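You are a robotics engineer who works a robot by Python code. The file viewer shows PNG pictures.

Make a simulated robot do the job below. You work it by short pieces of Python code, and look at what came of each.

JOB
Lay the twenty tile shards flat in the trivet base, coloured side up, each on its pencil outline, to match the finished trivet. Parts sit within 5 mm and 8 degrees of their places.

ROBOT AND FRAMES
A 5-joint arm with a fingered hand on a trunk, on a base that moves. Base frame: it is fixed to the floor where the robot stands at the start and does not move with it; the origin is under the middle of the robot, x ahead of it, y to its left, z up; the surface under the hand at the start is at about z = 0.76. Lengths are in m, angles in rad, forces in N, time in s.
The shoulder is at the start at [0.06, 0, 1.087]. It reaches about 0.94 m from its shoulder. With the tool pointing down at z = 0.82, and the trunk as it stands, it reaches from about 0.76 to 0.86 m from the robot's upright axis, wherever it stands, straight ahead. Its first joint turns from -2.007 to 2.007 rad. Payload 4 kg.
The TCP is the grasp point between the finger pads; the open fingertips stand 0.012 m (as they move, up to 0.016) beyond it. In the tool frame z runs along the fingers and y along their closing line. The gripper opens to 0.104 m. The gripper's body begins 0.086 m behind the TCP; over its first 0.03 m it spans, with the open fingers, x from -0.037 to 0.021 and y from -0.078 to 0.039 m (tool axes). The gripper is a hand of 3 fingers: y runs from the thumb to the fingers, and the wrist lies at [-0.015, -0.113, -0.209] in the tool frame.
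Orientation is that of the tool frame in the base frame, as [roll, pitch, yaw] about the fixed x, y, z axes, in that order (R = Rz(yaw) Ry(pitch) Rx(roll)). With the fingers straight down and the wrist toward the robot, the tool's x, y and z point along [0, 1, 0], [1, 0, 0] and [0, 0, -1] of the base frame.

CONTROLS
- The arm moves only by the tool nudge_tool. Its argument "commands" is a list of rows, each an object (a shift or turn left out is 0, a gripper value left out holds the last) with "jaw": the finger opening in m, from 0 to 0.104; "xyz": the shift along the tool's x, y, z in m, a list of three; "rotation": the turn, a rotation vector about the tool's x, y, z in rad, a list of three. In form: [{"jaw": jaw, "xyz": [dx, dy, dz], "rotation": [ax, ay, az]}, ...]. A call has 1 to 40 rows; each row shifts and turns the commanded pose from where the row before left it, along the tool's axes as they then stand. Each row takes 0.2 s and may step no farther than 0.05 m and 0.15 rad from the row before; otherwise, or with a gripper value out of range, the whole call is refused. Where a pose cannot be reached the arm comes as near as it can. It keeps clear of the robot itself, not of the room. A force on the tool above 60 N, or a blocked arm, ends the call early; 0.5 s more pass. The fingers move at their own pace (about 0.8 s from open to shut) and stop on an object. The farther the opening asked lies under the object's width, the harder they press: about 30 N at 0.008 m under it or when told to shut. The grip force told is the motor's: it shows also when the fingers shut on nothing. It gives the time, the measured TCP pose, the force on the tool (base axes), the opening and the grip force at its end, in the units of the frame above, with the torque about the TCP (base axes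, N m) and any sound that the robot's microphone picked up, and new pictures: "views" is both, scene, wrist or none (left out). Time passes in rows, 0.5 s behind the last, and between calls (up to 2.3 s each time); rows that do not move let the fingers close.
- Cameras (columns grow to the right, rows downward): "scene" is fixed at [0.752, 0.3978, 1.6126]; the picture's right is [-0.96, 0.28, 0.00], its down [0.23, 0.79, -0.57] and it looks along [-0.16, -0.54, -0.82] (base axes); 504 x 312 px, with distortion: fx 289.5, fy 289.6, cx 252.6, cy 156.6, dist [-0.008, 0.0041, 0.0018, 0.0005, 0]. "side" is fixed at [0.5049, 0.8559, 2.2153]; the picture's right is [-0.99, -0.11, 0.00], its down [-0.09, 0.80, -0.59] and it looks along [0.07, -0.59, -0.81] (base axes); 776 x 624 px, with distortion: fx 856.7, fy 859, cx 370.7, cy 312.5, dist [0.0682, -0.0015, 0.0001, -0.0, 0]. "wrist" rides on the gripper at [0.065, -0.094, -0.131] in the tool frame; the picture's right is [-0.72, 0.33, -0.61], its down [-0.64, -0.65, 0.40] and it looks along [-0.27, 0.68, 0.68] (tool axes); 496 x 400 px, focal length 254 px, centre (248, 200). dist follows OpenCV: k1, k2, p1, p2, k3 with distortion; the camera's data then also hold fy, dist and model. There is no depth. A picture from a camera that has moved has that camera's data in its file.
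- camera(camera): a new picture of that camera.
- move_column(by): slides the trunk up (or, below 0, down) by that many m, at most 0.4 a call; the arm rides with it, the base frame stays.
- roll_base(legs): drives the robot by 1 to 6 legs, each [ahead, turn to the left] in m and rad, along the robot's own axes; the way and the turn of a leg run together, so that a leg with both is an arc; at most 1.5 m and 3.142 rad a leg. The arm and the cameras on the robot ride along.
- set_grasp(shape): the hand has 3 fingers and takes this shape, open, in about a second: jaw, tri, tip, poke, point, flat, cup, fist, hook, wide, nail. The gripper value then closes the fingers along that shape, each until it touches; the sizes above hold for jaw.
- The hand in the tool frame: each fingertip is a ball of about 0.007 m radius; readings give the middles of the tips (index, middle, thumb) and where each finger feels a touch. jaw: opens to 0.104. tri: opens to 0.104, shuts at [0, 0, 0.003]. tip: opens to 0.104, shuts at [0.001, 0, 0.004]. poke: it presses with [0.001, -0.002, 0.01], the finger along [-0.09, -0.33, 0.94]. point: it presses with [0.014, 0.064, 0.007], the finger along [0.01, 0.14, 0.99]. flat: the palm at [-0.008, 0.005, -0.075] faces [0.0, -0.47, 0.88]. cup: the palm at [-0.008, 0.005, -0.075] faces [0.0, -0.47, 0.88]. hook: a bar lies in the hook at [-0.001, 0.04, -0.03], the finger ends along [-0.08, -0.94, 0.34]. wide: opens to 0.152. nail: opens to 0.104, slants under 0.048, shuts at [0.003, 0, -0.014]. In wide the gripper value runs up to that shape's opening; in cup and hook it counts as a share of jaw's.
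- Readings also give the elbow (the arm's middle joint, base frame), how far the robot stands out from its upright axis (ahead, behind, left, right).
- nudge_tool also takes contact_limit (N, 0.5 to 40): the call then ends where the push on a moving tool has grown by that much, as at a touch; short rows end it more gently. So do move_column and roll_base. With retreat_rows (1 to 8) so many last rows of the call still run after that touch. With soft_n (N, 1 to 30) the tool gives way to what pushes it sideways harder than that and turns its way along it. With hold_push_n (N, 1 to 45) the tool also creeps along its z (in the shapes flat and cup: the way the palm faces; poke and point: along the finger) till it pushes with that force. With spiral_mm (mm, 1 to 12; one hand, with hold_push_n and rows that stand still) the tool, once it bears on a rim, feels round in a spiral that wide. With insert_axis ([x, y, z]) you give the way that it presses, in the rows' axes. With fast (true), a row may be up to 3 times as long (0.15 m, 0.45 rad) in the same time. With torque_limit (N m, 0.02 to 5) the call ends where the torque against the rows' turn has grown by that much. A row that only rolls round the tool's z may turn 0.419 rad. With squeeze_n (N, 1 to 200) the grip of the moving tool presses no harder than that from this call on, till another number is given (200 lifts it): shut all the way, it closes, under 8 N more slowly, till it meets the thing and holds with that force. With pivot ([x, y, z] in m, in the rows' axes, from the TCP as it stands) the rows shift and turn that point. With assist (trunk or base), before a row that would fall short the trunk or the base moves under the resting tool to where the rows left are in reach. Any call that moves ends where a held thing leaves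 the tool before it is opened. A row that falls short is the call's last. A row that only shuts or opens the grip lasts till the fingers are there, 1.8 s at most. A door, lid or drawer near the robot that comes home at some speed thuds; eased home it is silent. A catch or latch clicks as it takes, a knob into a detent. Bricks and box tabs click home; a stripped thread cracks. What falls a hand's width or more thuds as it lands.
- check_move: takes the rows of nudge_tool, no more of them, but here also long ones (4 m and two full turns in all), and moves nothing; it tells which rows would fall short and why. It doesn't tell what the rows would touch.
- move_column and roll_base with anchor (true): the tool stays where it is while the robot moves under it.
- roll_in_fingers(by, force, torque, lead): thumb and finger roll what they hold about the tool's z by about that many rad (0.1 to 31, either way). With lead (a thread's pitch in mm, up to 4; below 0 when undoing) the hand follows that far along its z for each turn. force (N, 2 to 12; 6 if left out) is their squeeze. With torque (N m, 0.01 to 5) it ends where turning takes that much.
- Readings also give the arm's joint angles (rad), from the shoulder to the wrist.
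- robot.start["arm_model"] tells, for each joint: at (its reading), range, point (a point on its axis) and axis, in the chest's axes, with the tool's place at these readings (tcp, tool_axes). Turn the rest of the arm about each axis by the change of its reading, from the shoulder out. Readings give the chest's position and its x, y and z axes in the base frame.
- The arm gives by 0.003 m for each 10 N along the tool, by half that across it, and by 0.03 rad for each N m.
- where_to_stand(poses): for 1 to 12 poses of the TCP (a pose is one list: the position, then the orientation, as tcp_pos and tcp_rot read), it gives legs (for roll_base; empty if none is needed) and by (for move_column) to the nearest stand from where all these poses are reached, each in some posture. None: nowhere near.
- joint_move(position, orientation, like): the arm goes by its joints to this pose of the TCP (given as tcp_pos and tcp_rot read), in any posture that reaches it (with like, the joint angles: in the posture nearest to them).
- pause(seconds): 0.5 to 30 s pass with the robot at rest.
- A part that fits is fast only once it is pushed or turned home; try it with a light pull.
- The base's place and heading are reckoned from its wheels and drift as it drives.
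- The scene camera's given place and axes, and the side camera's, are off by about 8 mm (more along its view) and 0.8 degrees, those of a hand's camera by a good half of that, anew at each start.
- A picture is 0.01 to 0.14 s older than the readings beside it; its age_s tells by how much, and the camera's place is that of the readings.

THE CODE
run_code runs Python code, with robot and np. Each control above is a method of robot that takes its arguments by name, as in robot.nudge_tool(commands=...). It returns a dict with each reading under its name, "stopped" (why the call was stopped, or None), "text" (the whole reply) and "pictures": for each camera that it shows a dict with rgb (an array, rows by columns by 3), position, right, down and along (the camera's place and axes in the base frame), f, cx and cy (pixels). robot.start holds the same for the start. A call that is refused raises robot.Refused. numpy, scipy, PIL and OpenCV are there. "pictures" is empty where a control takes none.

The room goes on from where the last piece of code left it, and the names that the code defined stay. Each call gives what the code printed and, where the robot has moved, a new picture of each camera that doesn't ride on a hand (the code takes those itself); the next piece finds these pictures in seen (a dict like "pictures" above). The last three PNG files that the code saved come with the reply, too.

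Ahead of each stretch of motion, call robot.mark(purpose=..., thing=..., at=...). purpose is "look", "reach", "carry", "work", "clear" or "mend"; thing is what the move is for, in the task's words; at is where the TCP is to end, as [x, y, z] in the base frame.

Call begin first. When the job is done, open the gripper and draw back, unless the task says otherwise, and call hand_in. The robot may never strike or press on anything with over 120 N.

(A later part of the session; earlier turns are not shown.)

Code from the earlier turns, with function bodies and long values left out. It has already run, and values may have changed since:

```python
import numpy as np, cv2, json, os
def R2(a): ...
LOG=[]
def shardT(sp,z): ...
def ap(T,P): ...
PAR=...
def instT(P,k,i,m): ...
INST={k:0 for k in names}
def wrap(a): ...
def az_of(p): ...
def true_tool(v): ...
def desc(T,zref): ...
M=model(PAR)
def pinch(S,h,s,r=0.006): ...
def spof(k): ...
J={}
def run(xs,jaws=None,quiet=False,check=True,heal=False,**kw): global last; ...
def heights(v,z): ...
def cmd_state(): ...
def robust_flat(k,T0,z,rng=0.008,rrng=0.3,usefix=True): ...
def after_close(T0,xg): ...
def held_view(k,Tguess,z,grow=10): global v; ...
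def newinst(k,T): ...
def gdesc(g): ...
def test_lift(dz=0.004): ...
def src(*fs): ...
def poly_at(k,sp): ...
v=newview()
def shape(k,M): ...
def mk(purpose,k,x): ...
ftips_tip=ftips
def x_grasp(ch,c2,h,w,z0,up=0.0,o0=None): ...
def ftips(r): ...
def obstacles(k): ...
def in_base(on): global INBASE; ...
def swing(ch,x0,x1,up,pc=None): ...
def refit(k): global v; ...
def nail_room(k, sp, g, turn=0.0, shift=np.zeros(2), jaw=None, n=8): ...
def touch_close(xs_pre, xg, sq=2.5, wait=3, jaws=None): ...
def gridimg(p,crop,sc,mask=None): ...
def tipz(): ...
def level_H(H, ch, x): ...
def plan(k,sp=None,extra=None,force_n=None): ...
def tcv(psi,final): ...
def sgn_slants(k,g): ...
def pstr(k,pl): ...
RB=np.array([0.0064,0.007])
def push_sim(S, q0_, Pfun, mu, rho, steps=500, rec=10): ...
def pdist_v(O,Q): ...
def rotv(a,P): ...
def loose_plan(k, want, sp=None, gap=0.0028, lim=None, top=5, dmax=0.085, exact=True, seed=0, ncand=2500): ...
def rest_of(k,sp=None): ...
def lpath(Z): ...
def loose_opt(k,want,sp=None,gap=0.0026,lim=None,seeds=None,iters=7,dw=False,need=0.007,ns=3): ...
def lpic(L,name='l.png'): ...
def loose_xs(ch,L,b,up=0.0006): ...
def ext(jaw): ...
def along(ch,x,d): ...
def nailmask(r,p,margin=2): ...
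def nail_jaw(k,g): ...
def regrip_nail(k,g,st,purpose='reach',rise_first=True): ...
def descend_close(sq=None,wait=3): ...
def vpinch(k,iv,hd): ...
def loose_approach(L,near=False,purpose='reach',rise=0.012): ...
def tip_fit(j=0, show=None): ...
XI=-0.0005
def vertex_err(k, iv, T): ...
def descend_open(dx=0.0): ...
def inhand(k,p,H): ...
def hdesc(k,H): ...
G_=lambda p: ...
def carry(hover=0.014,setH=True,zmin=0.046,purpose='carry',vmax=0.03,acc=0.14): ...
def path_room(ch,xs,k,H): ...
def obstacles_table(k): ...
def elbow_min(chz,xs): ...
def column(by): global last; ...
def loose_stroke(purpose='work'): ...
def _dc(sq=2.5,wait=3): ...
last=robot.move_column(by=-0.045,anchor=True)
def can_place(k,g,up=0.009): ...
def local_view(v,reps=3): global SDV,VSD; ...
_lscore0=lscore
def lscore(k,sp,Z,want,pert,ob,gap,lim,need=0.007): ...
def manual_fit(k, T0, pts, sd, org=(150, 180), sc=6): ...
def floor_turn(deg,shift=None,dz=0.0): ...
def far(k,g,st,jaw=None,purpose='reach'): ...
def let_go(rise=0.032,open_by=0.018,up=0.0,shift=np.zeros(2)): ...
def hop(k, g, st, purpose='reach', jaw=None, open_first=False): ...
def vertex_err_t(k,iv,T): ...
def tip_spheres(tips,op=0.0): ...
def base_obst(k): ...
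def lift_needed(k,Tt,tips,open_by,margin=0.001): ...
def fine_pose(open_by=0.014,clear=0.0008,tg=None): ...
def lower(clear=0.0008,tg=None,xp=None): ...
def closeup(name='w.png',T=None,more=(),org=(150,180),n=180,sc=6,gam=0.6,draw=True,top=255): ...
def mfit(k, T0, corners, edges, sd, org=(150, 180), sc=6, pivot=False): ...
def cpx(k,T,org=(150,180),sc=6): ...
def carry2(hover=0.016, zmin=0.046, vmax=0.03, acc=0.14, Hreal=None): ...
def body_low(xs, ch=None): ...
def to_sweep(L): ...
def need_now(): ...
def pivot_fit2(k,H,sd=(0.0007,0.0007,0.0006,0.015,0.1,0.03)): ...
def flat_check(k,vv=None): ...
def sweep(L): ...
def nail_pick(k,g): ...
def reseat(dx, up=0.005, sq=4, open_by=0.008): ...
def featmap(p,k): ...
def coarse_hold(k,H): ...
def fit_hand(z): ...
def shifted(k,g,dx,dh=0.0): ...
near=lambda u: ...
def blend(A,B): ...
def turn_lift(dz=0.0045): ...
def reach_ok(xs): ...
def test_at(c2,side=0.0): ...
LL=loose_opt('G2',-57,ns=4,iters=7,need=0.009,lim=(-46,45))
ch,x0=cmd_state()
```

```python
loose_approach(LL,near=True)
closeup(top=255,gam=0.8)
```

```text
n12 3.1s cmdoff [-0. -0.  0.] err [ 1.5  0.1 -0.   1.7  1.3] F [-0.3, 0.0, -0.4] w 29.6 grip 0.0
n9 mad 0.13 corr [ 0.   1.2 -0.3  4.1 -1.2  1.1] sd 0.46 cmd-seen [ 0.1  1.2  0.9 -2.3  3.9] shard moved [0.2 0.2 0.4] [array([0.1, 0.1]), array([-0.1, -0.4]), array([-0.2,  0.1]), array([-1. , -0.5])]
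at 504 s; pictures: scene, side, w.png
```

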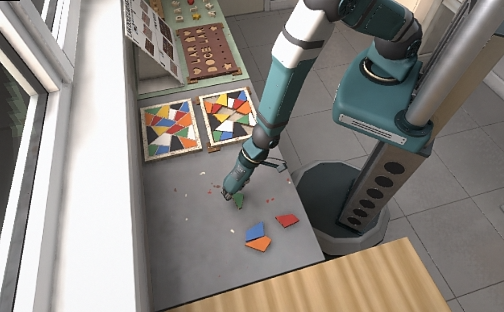

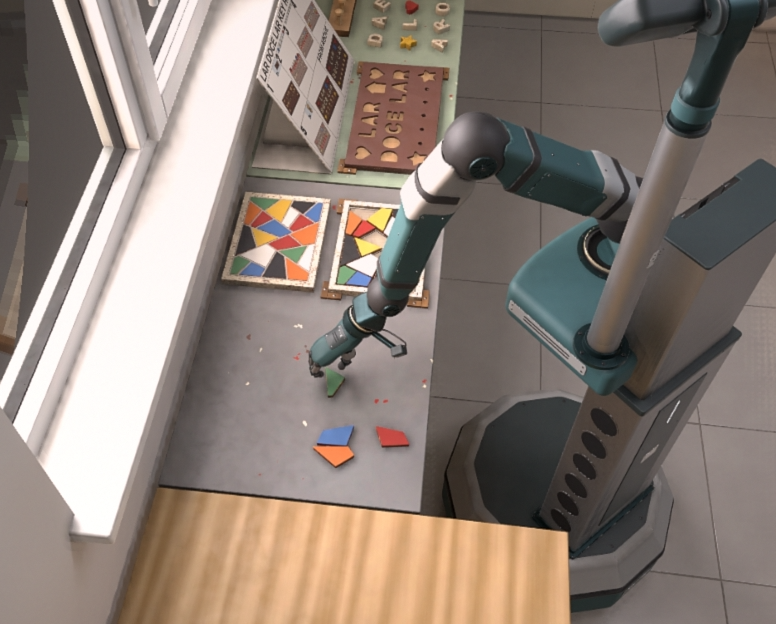

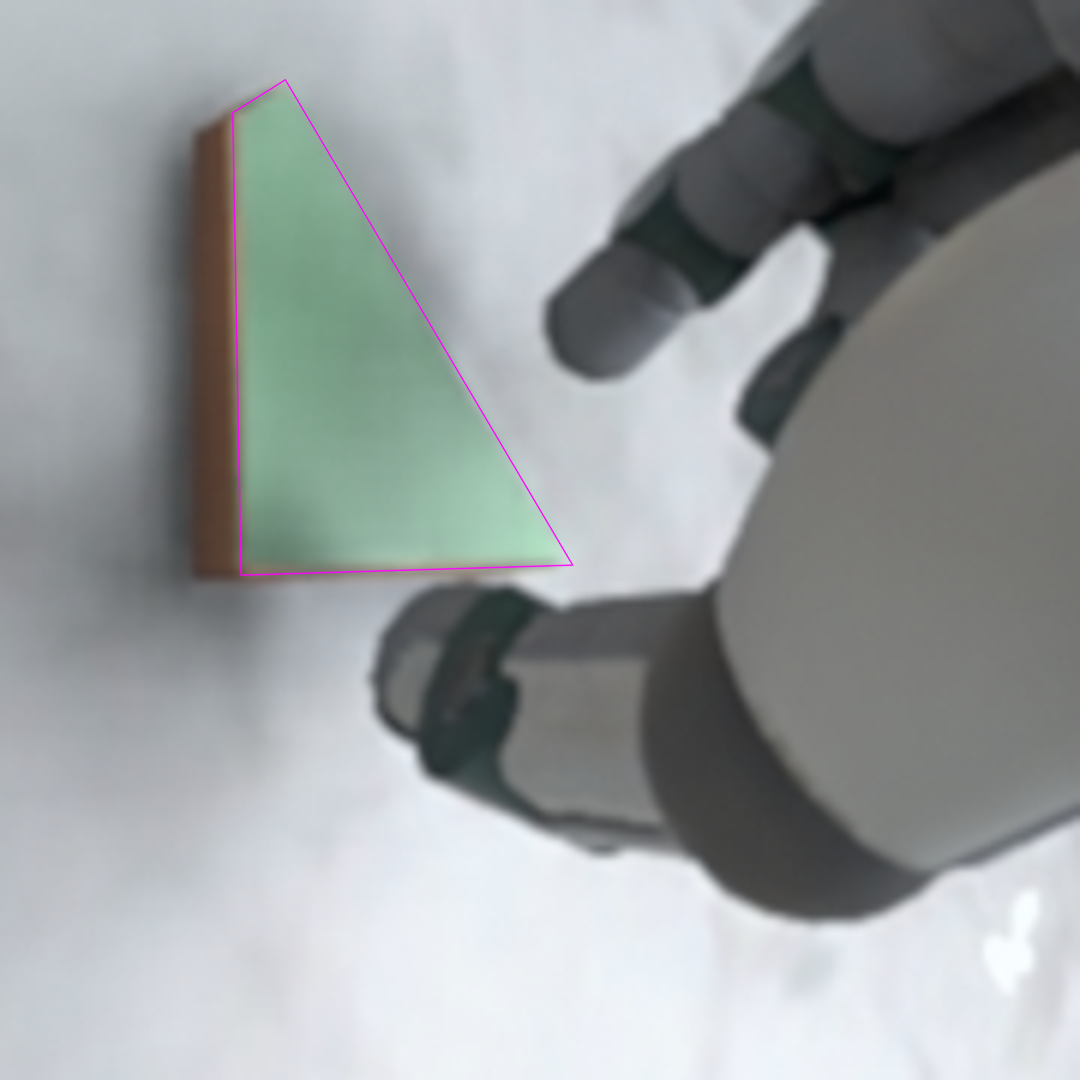

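```python
loose_stroke()
closeup(top=255,gam=0.8)
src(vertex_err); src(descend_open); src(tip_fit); print(XI)
```

```text
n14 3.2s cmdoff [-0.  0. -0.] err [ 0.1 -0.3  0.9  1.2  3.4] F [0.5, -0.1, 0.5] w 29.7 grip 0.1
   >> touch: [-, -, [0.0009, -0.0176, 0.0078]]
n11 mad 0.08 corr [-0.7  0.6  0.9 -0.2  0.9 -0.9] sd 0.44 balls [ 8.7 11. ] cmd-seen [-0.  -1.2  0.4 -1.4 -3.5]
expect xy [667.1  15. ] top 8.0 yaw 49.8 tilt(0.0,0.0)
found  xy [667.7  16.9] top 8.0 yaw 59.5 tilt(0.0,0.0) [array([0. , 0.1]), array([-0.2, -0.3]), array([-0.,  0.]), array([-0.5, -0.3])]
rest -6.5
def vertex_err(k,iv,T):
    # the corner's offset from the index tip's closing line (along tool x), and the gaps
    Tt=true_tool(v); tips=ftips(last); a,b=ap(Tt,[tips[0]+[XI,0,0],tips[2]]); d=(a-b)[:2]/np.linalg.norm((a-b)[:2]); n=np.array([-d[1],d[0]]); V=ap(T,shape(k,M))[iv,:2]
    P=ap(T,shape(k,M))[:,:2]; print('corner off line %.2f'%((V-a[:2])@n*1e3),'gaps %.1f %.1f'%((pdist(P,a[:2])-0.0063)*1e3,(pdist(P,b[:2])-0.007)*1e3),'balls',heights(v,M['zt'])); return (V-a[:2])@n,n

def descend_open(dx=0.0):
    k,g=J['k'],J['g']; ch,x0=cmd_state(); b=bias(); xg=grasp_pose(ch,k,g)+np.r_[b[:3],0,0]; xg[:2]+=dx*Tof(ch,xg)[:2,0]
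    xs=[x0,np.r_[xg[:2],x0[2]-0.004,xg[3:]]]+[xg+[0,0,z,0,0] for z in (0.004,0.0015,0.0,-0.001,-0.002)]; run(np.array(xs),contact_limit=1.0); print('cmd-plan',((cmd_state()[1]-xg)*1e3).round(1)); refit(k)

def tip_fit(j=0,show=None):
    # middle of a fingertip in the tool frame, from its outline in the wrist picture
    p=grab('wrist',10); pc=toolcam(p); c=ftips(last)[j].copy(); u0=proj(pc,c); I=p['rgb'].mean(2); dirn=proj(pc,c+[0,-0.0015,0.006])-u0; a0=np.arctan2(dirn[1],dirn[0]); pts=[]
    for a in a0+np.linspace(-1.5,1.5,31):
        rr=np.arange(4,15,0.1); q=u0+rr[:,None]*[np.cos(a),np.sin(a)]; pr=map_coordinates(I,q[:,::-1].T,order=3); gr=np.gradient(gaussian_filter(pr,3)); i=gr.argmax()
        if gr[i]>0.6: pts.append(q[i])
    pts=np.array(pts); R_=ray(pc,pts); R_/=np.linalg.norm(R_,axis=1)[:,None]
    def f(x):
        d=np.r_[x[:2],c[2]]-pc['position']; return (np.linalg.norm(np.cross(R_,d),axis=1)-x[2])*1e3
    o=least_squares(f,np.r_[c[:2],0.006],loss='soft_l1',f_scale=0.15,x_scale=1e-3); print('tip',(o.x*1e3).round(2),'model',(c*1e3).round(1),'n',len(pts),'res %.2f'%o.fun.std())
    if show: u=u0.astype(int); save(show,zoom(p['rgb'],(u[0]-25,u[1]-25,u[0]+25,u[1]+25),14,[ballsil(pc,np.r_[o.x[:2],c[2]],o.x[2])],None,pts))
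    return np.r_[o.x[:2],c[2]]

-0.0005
at 507 s; pictures: scene, side, w.png
```

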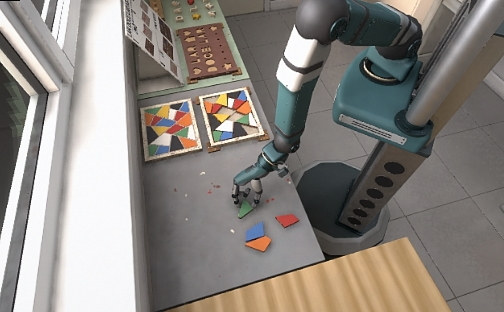

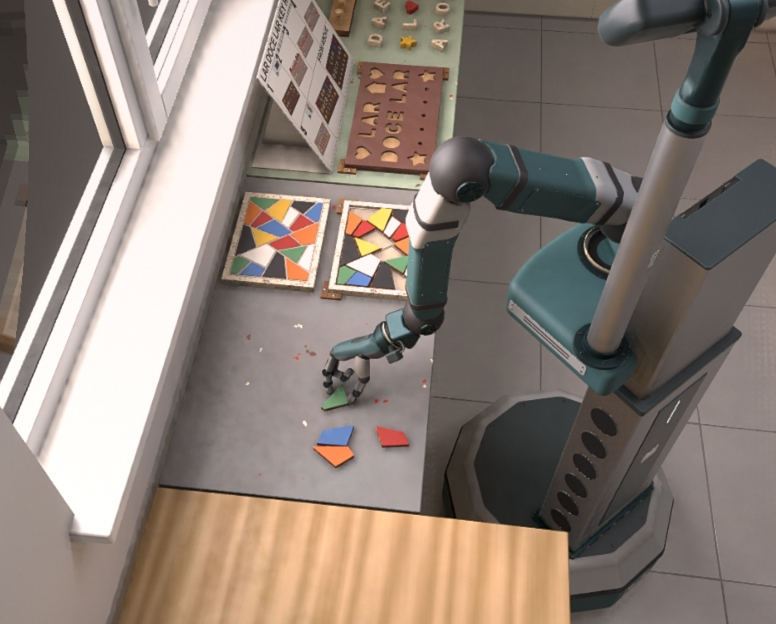

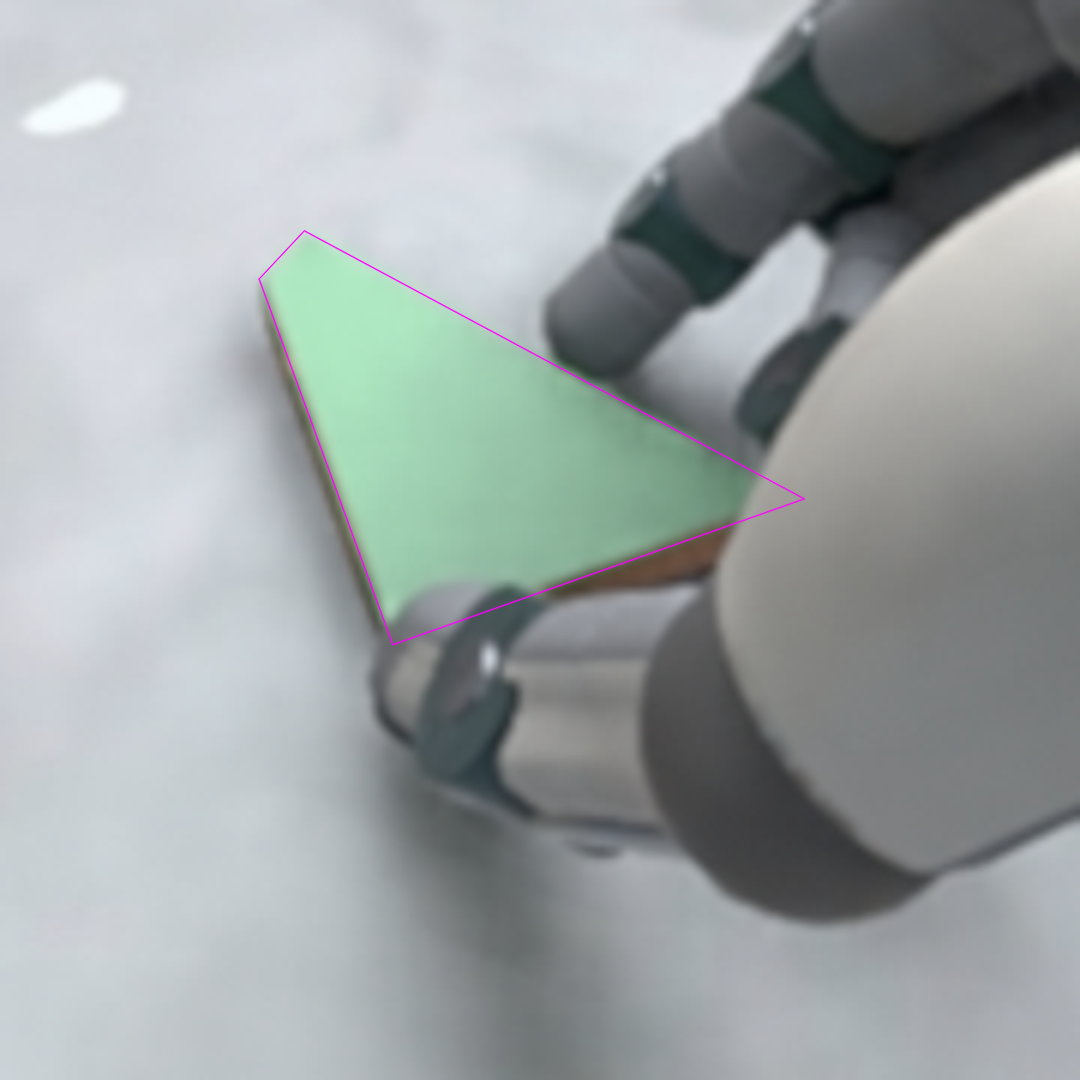

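```python
k_='G2'; sp=spof(k_); Tt=true_tool(v); tp=ap(Tt,ftips(last)[[0,2]])[:,:2]; P_=poly_at(k_,sp); print('gaps',(pdist_v(P_,tp)-RB)*1e3, 'psi',np.degrees(wrap(np.arctan2(*(tp[0]-tp[1])[::-1])-az_of(tp.mean(0)))))
S=shape(k_,M); rho0=np.sqrt((S*S).sum(1).mean())*0.95
RB0=RB.copy(); RBe=pdist_v(P_,tp); RB=np.minimum(RBe,RB0+[0.0006,0.0006])-[0.0002,0.0]; print(RB)
d=tp[0]-tp[1]; res=[]
rng=np.random.default_rng(0)
Z=np.array([np.r_[tp.mean(0),np.arctan2(d[1],d[0]),np.linalg.norm(d),sp[:2]+rng.normal(0,0.025,2),-rng.uniform(0.06,0.16),0,0,0] for i in range(600)])
pert=np.c_[np.zeros((6,3)),np.linspace(0.15,0.7,6),rng.permutation(np.linspace(0.78,1.15,6))]
sc,r=_lscore0(k_,sp,Z,-6.8,pert,[],-0.002,(-49.5,45),0.007); o=np.argsort(sc)[:5]
for i in o: print(round(sc[i],1),(Z[i,4:6]-sp[:2]).round(3),np.degrees(Z[i,6]).round(1),r['got'][i].round(1),r['ps'][-1,i].round(1),(r['cm'][i]*1e3).round(1))
RB=RB0; Zc=Z[o[0]]
```

```text
gaps [-1.48917788 -1.14438256] psi -41.582695208886676
[0.00471082 0.00585562]
3.7 [0.053 0.007] -4.8 [-5.7 -5.7 -5.8 -5.8 -5.7 -5.7] -47.0 2.9
3.7 [ 0.056 -0.001] -4.8 [-5.8 -5.7 -5.8 -5.9 -5.8 -5.8] -47.0 2.9
3.8 [ 0.055 -0.004] -4.8 [-5.7 -5.6 -5.7 -5.8 -5.7 -5.7] -46.9 2.9
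4.0 [0.06  0.005] -4.1 [-4.9 -4.9 -4.9 -5.  -4.9 -4.9] -46.2 2.9
4.0 [0.069 0.026] -5.9 [-7.3 -7.3 -7.4 -7.4 -7.3 -7.3] -48.4 2.8
at 507 s; pictures: none, as the robot has not moved
```

```python
def stroke_on(z,n=3):
    k=J['k']; ch,x0=cmd_state(); Pf=lpath(z[None]); dense=[]; o=x0[3:]
    for u in np.linspace(0,0.85,n+1):
        P=Pf(u)[0]; d=P[0]-P[1]; x=x_grasp(ch,P.mean(0),np.arctan2(d[1],d[0]),np.linalg.norm(d)-0.0145,M['zt'],0.0006,o); o=x[3:]; dense.append(x)
    xs=np.array(dense)-dense[0]+x0; print(((xs[-1]-x0)*1e3).round(1),'body',body_low(xs)); mk('work',k,xs[-1]); run(xs,heal=True)
    sp=spof(k); e=np.r_[z[4:6]+R2(z[6])@(sp[:2]-z[4:6]),sp[2]+z[6]]; Tg=shardT(e,M['zt']+M['th']); held_view(k,Tg,M['zt'],14); print(v['q'],'balls',heights(v,M['zt']))
    T,sd,ms,fv=robust_flat(k,Tg,M['zt'],0.006,0.2); print('expect',desc(Tg,M['zt'])); print('found ',desc(T,M['zt']),[e['res'].round(1) for e in ms]); J['T']=T; J['ms']=ms; newinst(k,T); print('rest %.1f'%rest_of(k))
Zc[6]=np.radians(-5.4)
stroke_on(Zc)
closeup(top=255,gam=0.8)
```

```text
[  -1.4    5.6   -0.4 -104.1  166.7] body (np.float64(11.5), array([ 0.653, -0.02 ,  0.79 ]))
  n3 0.9s cmdoff [-0. -0.  0.] err [-1.2  0.9 -0.2  6.1 -1.2] F [0.3, -0.7, 0.0] w 29.7 grip 0.2
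n13 mad 0.11 corr [-0.6  0.6 -0.1  4.3  0.2  1.9] sd 0.31 balls [ 8.3 10.6]
expect xy [667.3  22. ] top 8.0 yaw 54.1 tilt(0.0,0.0)
found  xy [667.8  22.4] top 8.0 yaw 53.2 tilt(0.0,0.0) [array([-0.1,  0.1]), array([-0. , -0.2]), array([-0.6, -0.6]), array([-0.3, -0.4])]
rest 0.3
at 508 s; pictures: scene, side, w.png
```

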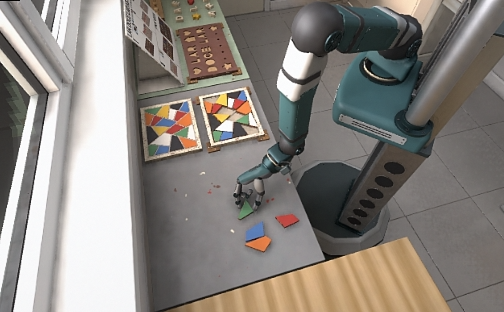

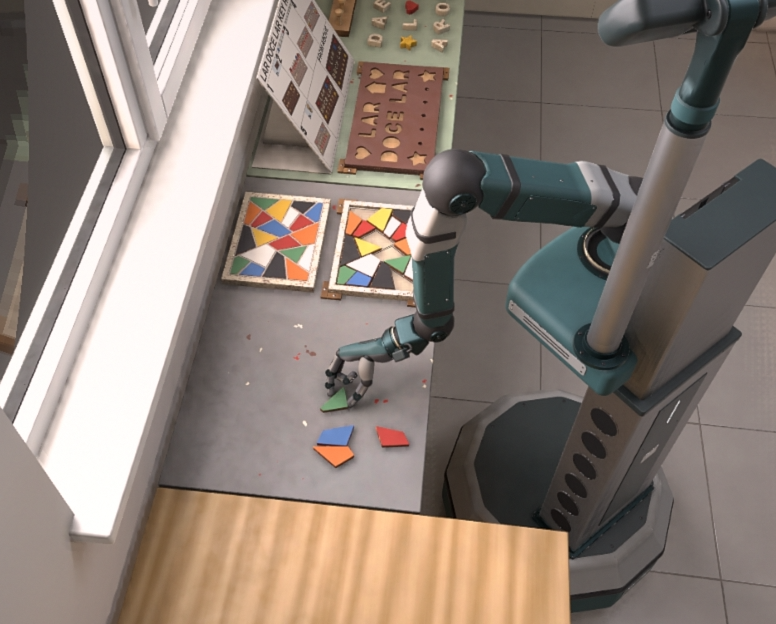

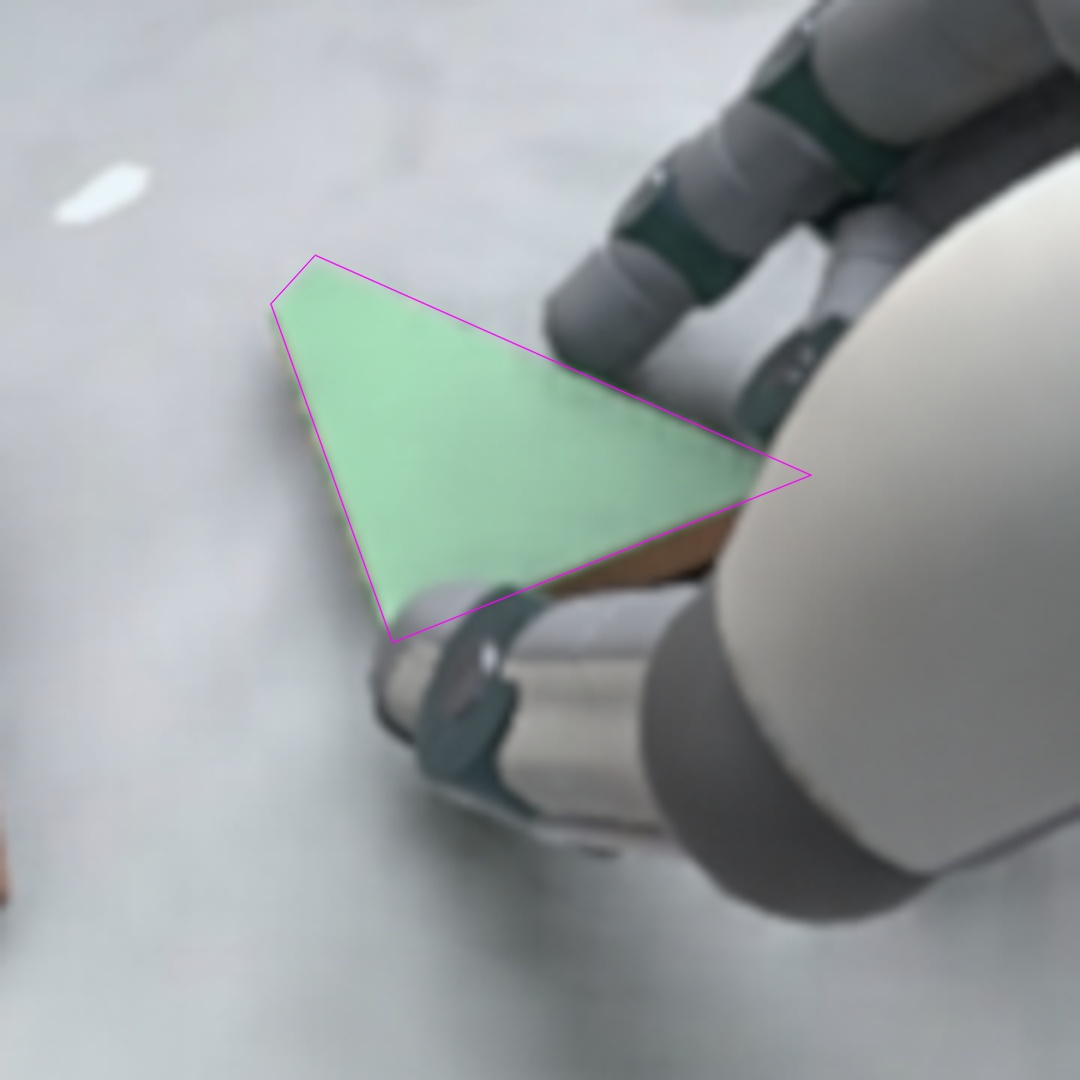

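```python
gG=vpinch('G2',3,338.0); print(gdesc(gG), can_place('G2',gG))
hop('G2',gG,dict(a=0,b=rest_of('G2'),final=True),jaw=gG['w']+0.0045,open_first=True)
closeup(top=255,gam=0.8)
```

```text
slant [ -2. -17.] w 56 off -0.5 corner 0.0 V True
hop slant [ -2. -17.] w 56 off -0.5 corner 0.0 V jaw 60 psi 8 room 39.4
  n14 3.2s cmdoff [ 0.  0. -0.] err [ 0.2  0.3  0.9 -4.4  1.7] F [-0.4, -0.1, 0.1] w 59.0 grip 0.0
n10 mad 0.10 corr [-0.9  0.5  0.6  4.4  4.7  4.7] sd 0.33 cmd-seen [0.3 0.4 1.3 8.2 0.5] shard moved [-0.5  0.3  0.2] [array([-0.1,  0. ]), array([ 0. , -0.2]), array([-0.1, -0.2]), array([-0.1, -0. ])]
at 511 s; pictures: scene, side, w.png
```

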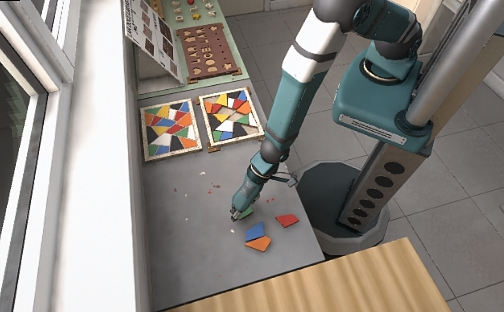

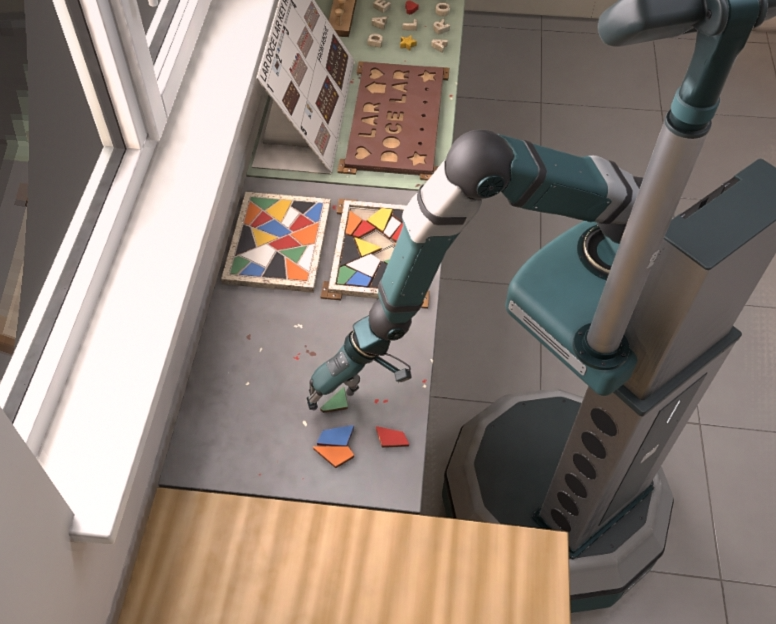

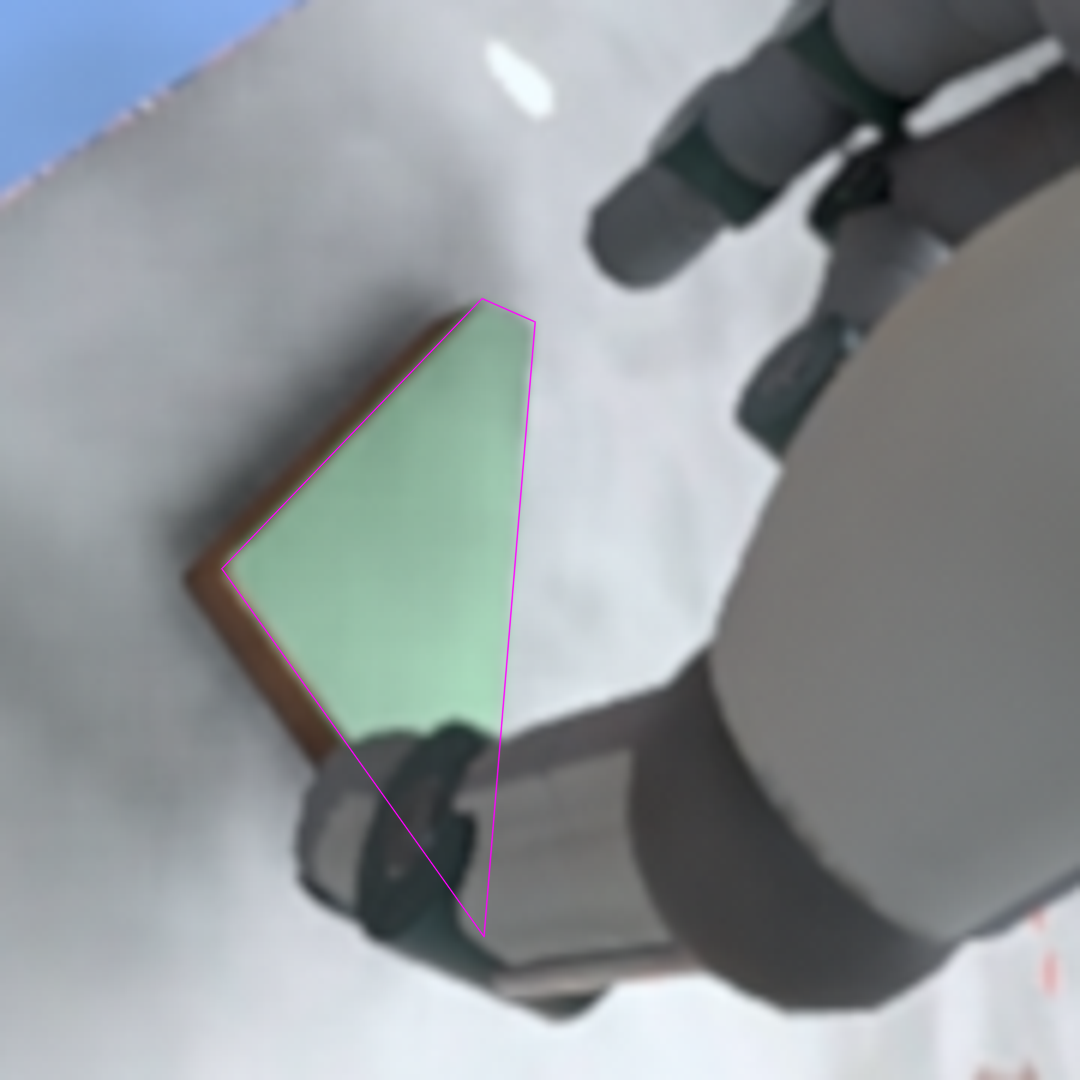

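```python
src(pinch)
for hd in (333,334,335,336,337,338):
    g_=vpinch('G2',3,hd); print(hd,np.degrees(g_['ob']).round(1),round(g_['off']*1e3,2),round(g_['w']*1e3,1))
```

```text
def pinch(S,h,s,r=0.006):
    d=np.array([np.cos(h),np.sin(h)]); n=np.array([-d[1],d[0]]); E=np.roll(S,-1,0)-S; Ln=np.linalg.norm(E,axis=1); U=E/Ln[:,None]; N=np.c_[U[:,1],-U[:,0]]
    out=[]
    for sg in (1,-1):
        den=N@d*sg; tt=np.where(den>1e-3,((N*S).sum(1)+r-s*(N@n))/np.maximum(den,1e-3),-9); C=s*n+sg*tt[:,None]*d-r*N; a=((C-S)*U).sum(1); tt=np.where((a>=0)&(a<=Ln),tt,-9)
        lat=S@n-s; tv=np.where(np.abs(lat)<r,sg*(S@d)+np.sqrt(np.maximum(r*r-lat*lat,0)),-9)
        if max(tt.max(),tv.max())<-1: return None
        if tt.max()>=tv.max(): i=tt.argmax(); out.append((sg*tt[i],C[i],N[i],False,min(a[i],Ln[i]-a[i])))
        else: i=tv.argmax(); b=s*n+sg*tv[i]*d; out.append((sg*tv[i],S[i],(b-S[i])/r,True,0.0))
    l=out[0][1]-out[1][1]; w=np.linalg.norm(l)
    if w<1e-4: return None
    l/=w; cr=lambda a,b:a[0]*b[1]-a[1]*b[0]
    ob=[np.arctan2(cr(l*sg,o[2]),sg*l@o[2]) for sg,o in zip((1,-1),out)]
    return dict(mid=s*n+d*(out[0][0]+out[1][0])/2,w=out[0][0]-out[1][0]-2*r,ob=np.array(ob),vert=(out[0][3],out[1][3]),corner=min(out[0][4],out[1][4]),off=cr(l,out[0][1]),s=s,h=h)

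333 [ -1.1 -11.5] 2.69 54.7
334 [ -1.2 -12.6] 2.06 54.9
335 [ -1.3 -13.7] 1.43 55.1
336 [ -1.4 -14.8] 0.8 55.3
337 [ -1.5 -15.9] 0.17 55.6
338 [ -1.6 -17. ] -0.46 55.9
at 511 s; pictures: none, as the robot has not moved
```

```python
J['g']=vpinch('G2',3,336.5)
descend_open(-XI)
Tg2=instT(PAR,'G2',INST['G2'],M); e_,n_=vertex_err('G2',3,Tg2)
closeup(T=Tg2,top=255,gam=0.8)
```

```text
n6 1.8s cmdoff [ 0. -0.  0.] err [ 1.1 -0.2  0.4  0.7 -3.1] F [-0.1, -0.9, 1.1] w 58.7 grip 0.3
   >> touch: [[0.0028, 0.0405, 0.0121], -, -]
   >> stopped in row 6: the force on the tool changed by as much as was asked; the commanded pose now lies on the row's line, as far along as the tool got
cmd-plan [ 0.1  0.2 -1.1  0.2  0. ]
n10 mad 0.13 corr [-1.1  1.2  0.3  4.3  5.2  2.5] sd 0.28 cmd-seen [-0.1  0.   1.3  4.8  5.5] shard moved [-0.1 -0.  -0.1] [array([-0.1,  0. ]), array([ 0.1, -0.2]), array([-0.1, -0.1])]
corner off line -0.29 gaps 3.1 1.4 balls [5.8 6.3]
at 513 s; pictures: scene, side, w.png
```

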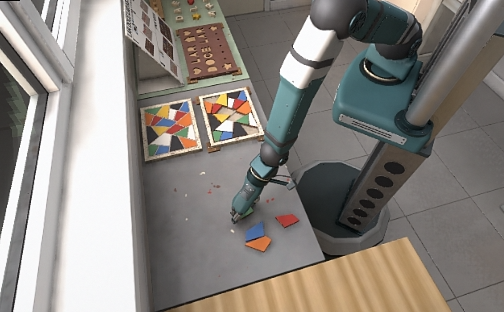

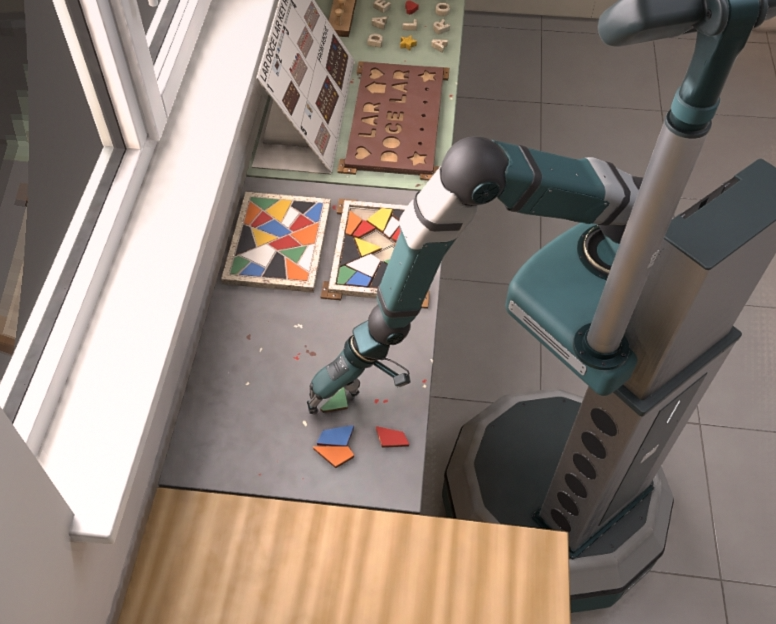

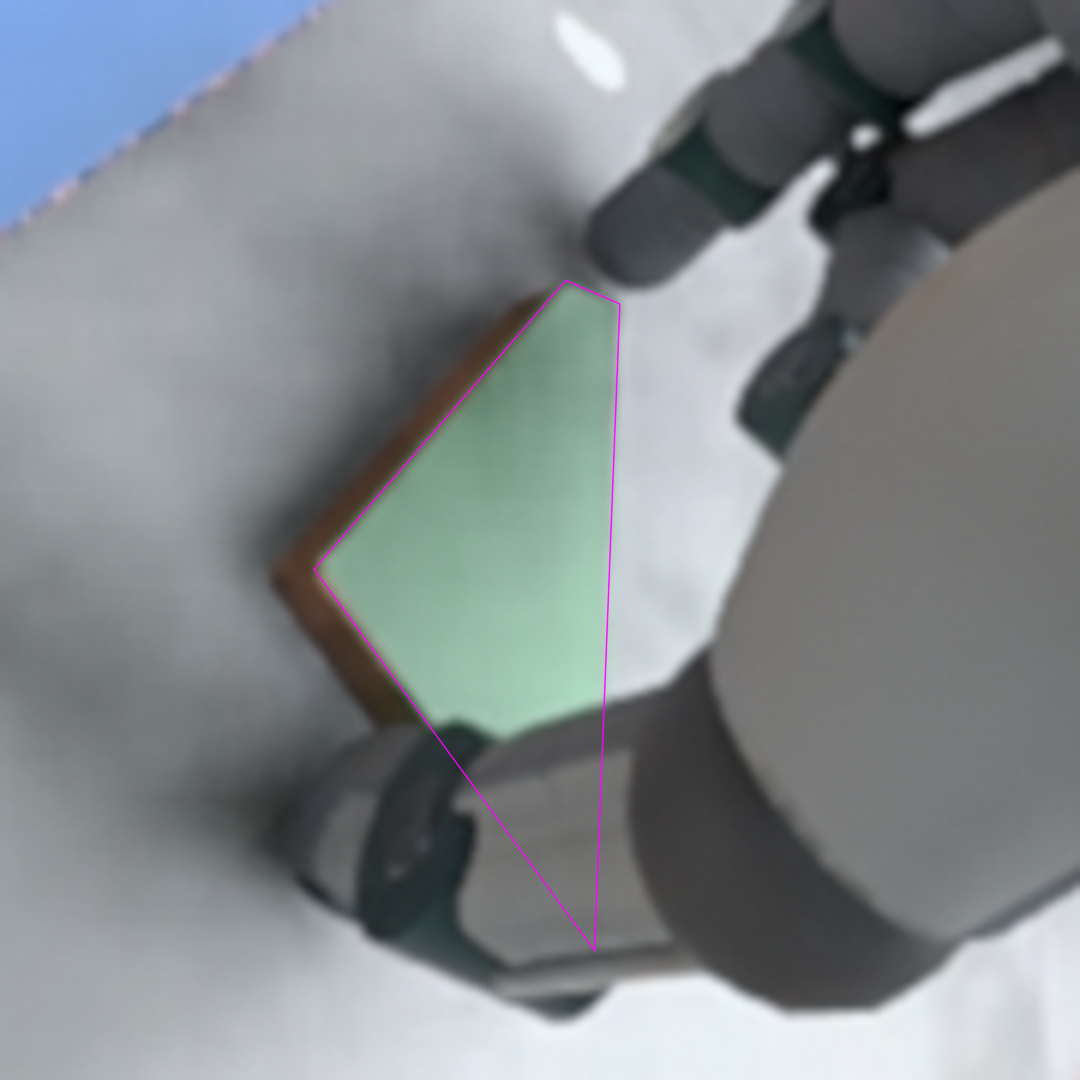

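```python
for i,(xs,r) in enumerate(LOG):
    xs=np.array(xs)
    if len(xs)==4 and np.allclose(xs[1],xs[3]) and r['gripper_force']>1: print(i,((xs[1]-xs[0])*1e3).round(2),r['gripper_width'],r['gripper_force'],r['wrist_force'],LOG[i-1][1]['gripper_width'],LOG[i-1][1]['wrist_force'])
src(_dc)
```

```text
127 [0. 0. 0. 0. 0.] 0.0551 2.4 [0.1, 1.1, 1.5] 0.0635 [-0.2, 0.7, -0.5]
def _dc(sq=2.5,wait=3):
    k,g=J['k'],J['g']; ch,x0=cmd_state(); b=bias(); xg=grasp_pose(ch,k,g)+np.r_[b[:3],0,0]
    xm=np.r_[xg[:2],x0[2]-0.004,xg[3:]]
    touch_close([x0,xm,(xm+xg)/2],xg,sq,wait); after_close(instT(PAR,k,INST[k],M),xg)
at 513 s; pictures: none, as the robot has not moved
```

```python
for i,(xs,r) in enumerate(LOG):
    xs=np.array(xs)
    if i>0 and 3<=len(xs)<=5 and r['gripper_force']>1 and LOG[i-1][1]['gripper_force']<1: print(i,((xs[1:]-xs[0])*1e3).round(2).tolist(),r['gripper_width'],r['gripper_force'],r['wrist_force'],LOG[i-1][1]['gripper_width'],LOG[i-1][1]['wrist_force'])
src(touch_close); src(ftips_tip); print(ftips(last), last['fingertips'] if 'fingertips' in last else last.keys())
```

```text
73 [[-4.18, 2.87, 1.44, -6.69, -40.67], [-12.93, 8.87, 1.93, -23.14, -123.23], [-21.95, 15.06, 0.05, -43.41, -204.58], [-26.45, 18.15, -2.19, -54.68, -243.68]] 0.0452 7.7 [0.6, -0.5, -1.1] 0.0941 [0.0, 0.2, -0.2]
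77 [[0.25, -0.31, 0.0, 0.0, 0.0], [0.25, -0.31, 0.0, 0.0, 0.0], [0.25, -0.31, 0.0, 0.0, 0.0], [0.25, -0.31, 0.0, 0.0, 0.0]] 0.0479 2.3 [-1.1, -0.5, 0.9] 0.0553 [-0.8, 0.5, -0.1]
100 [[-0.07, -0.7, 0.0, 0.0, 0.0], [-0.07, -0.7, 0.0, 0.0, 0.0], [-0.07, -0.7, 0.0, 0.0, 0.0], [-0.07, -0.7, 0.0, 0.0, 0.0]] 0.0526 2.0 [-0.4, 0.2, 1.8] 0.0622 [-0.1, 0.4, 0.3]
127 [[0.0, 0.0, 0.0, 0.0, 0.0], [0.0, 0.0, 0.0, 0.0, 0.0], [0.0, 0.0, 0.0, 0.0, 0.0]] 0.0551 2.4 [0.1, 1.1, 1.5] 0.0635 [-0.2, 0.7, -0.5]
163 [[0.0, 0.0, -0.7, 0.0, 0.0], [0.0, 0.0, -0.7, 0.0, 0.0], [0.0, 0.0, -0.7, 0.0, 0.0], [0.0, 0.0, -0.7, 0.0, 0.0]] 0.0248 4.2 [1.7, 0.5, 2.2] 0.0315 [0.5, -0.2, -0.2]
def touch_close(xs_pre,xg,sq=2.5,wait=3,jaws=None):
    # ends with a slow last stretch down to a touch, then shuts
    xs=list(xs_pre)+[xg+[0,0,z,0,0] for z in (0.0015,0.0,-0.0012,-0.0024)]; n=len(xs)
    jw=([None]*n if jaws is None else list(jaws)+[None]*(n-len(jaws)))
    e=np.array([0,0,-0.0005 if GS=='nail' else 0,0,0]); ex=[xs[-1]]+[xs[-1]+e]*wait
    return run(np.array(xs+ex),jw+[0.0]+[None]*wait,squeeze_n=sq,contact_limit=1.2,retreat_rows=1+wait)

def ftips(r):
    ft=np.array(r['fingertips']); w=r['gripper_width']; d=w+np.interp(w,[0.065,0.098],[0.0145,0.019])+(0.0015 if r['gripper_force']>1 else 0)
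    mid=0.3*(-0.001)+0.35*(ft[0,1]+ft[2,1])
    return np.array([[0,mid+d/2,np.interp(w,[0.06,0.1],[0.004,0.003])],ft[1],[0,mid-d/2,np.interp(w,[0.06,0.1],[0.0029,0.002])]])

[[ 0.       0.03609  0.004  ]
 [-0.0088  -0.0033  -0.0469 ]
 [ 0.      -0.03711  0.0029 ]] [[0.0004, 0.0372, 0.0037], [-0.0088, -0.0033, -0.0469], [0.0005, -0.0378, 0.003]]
at 513 s; pictures: none, as the robot has not moved
```

```python
ch,xc=cmd_state(); d_=np.array([n_[1],-n_[0]]); x1=xc+np.r_[-0.0006*d_,0.0002,0,0]
run(np.array([xc,x1,x1,x1]),[None,0.0,None,None],squeeze_n=2.5)
after_close(instT(PAR,'G2',INST['G2'],M),x1); vertex_err('G2',3,J['T']); print('need',need_now())
closeup(top=255,gam=0.8)
```

```text
n3 1.3s cmdoff [ 0. -0.  0.] err [ 0.1 -0.1  0.8  0.5 -0.9] F [0.5, 0.5, 1.0] w 51.4 grip 2.1
   >> mean force: [0.34, 0.11, 0.96]
   >> touch: [[0.0008, 0.0296, 0.0067], -, [-0.0008, -0.0277, 0.0046]]
n10 mad 0.14 corr [-1.1  0.6 -0.4  4.3  4.8  2.4] sd 0.28 cmd-plan [-0.1  0.  -0.   0.  -0.1] cmd-seen [0.4 0.5 1.2 3.7 5.3] balls [6.  6.7]
was xy [667.3  22.7] top 8.0 yaw 53.3 tilt(0.0,0.0)
now xy [667.4  23.2] top 8.0 yaw 53.7 tilt(0.0,-0.0) [array([-0.1, -0. ]), array([ 0.1, -0.2]), array([-0.1, -0.1])] slant [ -1. -15.] off 0.5 w 55.4 V
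corner off line 0.46 gaps -1.9 0.6 balls [6.  6.7]
need -0.36318782624852486
at 514 s; pictures: scene, side, w.png
```

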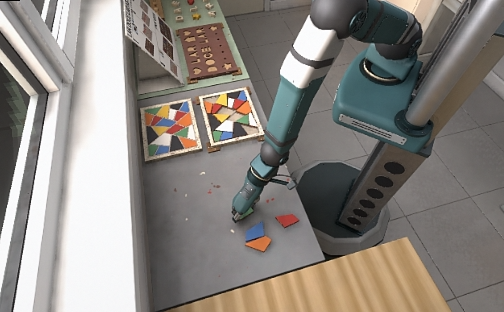

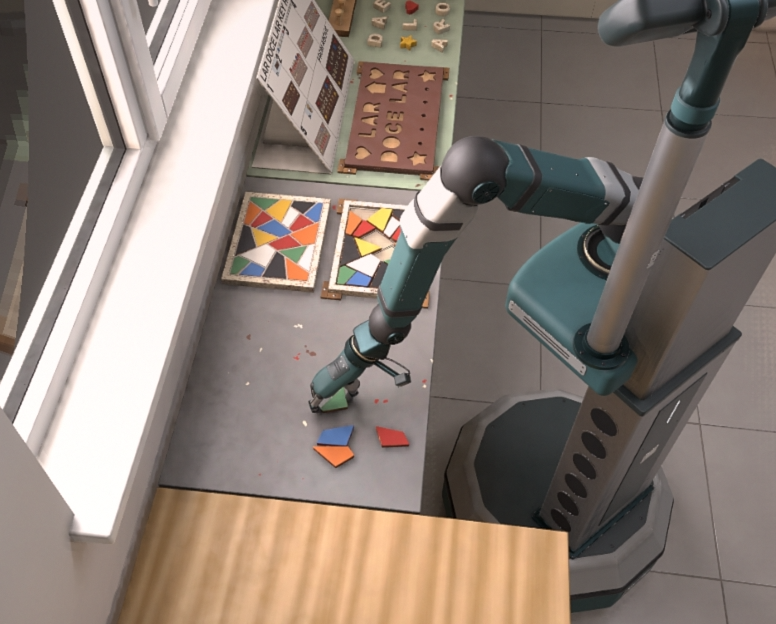

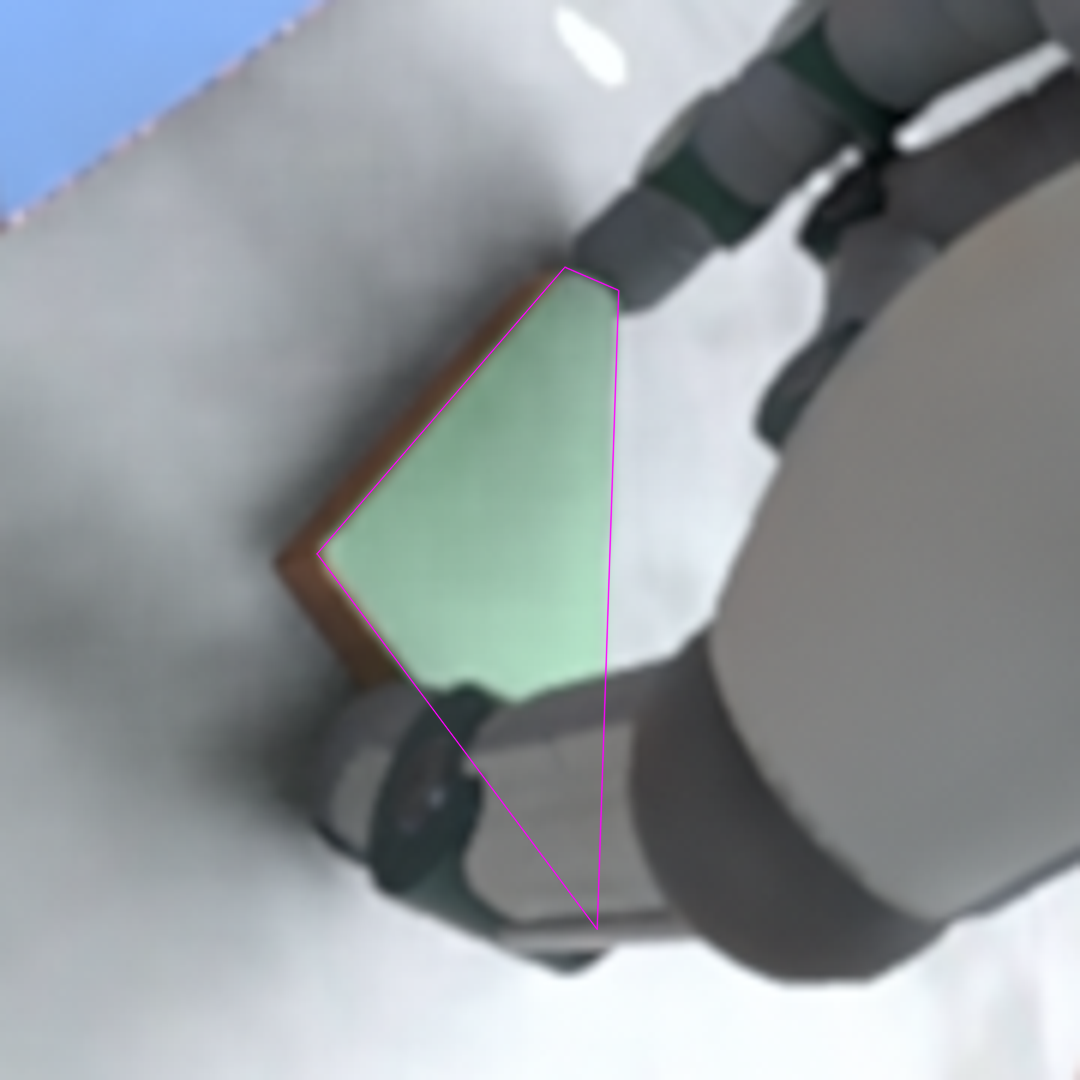

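```python
test_lift(0.007); vertex_err('G2',3,J['T'])
closeup(top=255,gam=0.8)
```

```text
n2 0.6s cmdoff [ 0. -0.  0.] err [-0.3  0.5  2.3  2.2 -2.3] F [0.3, -0.6, 0.0] w 51.0 grip 2.4
   >> touch: [[0.0001, 0.0269, 0.0045], -, [-0.0004, -0.0282, 0.0034]]
coarse swing -2 twist 0.0
rigid xy [667.   22.8] top 14.7 yaw 53.7 tilt(0.0,0.1)
fit   xy [666.5  22.6] top 14.6 yaw 53.1 tilt(0.7,-0.4) [(0, [-0.0, 0.0]), (0, [0.2, -0.3]), (0, [-0.0, -0.0]), (1, [-0.2, -0.1]), (2, [0.1, 0.0])] low 6.3
off target [ -5.7 494.2  53. ]
slant [  3. -16.] off 0.3 w 55.5 V
corner off line 0.07 gaps -1.9 0.1 balls [12.6 13.4]
at 515 s; pictures: scene, side, w.png
```

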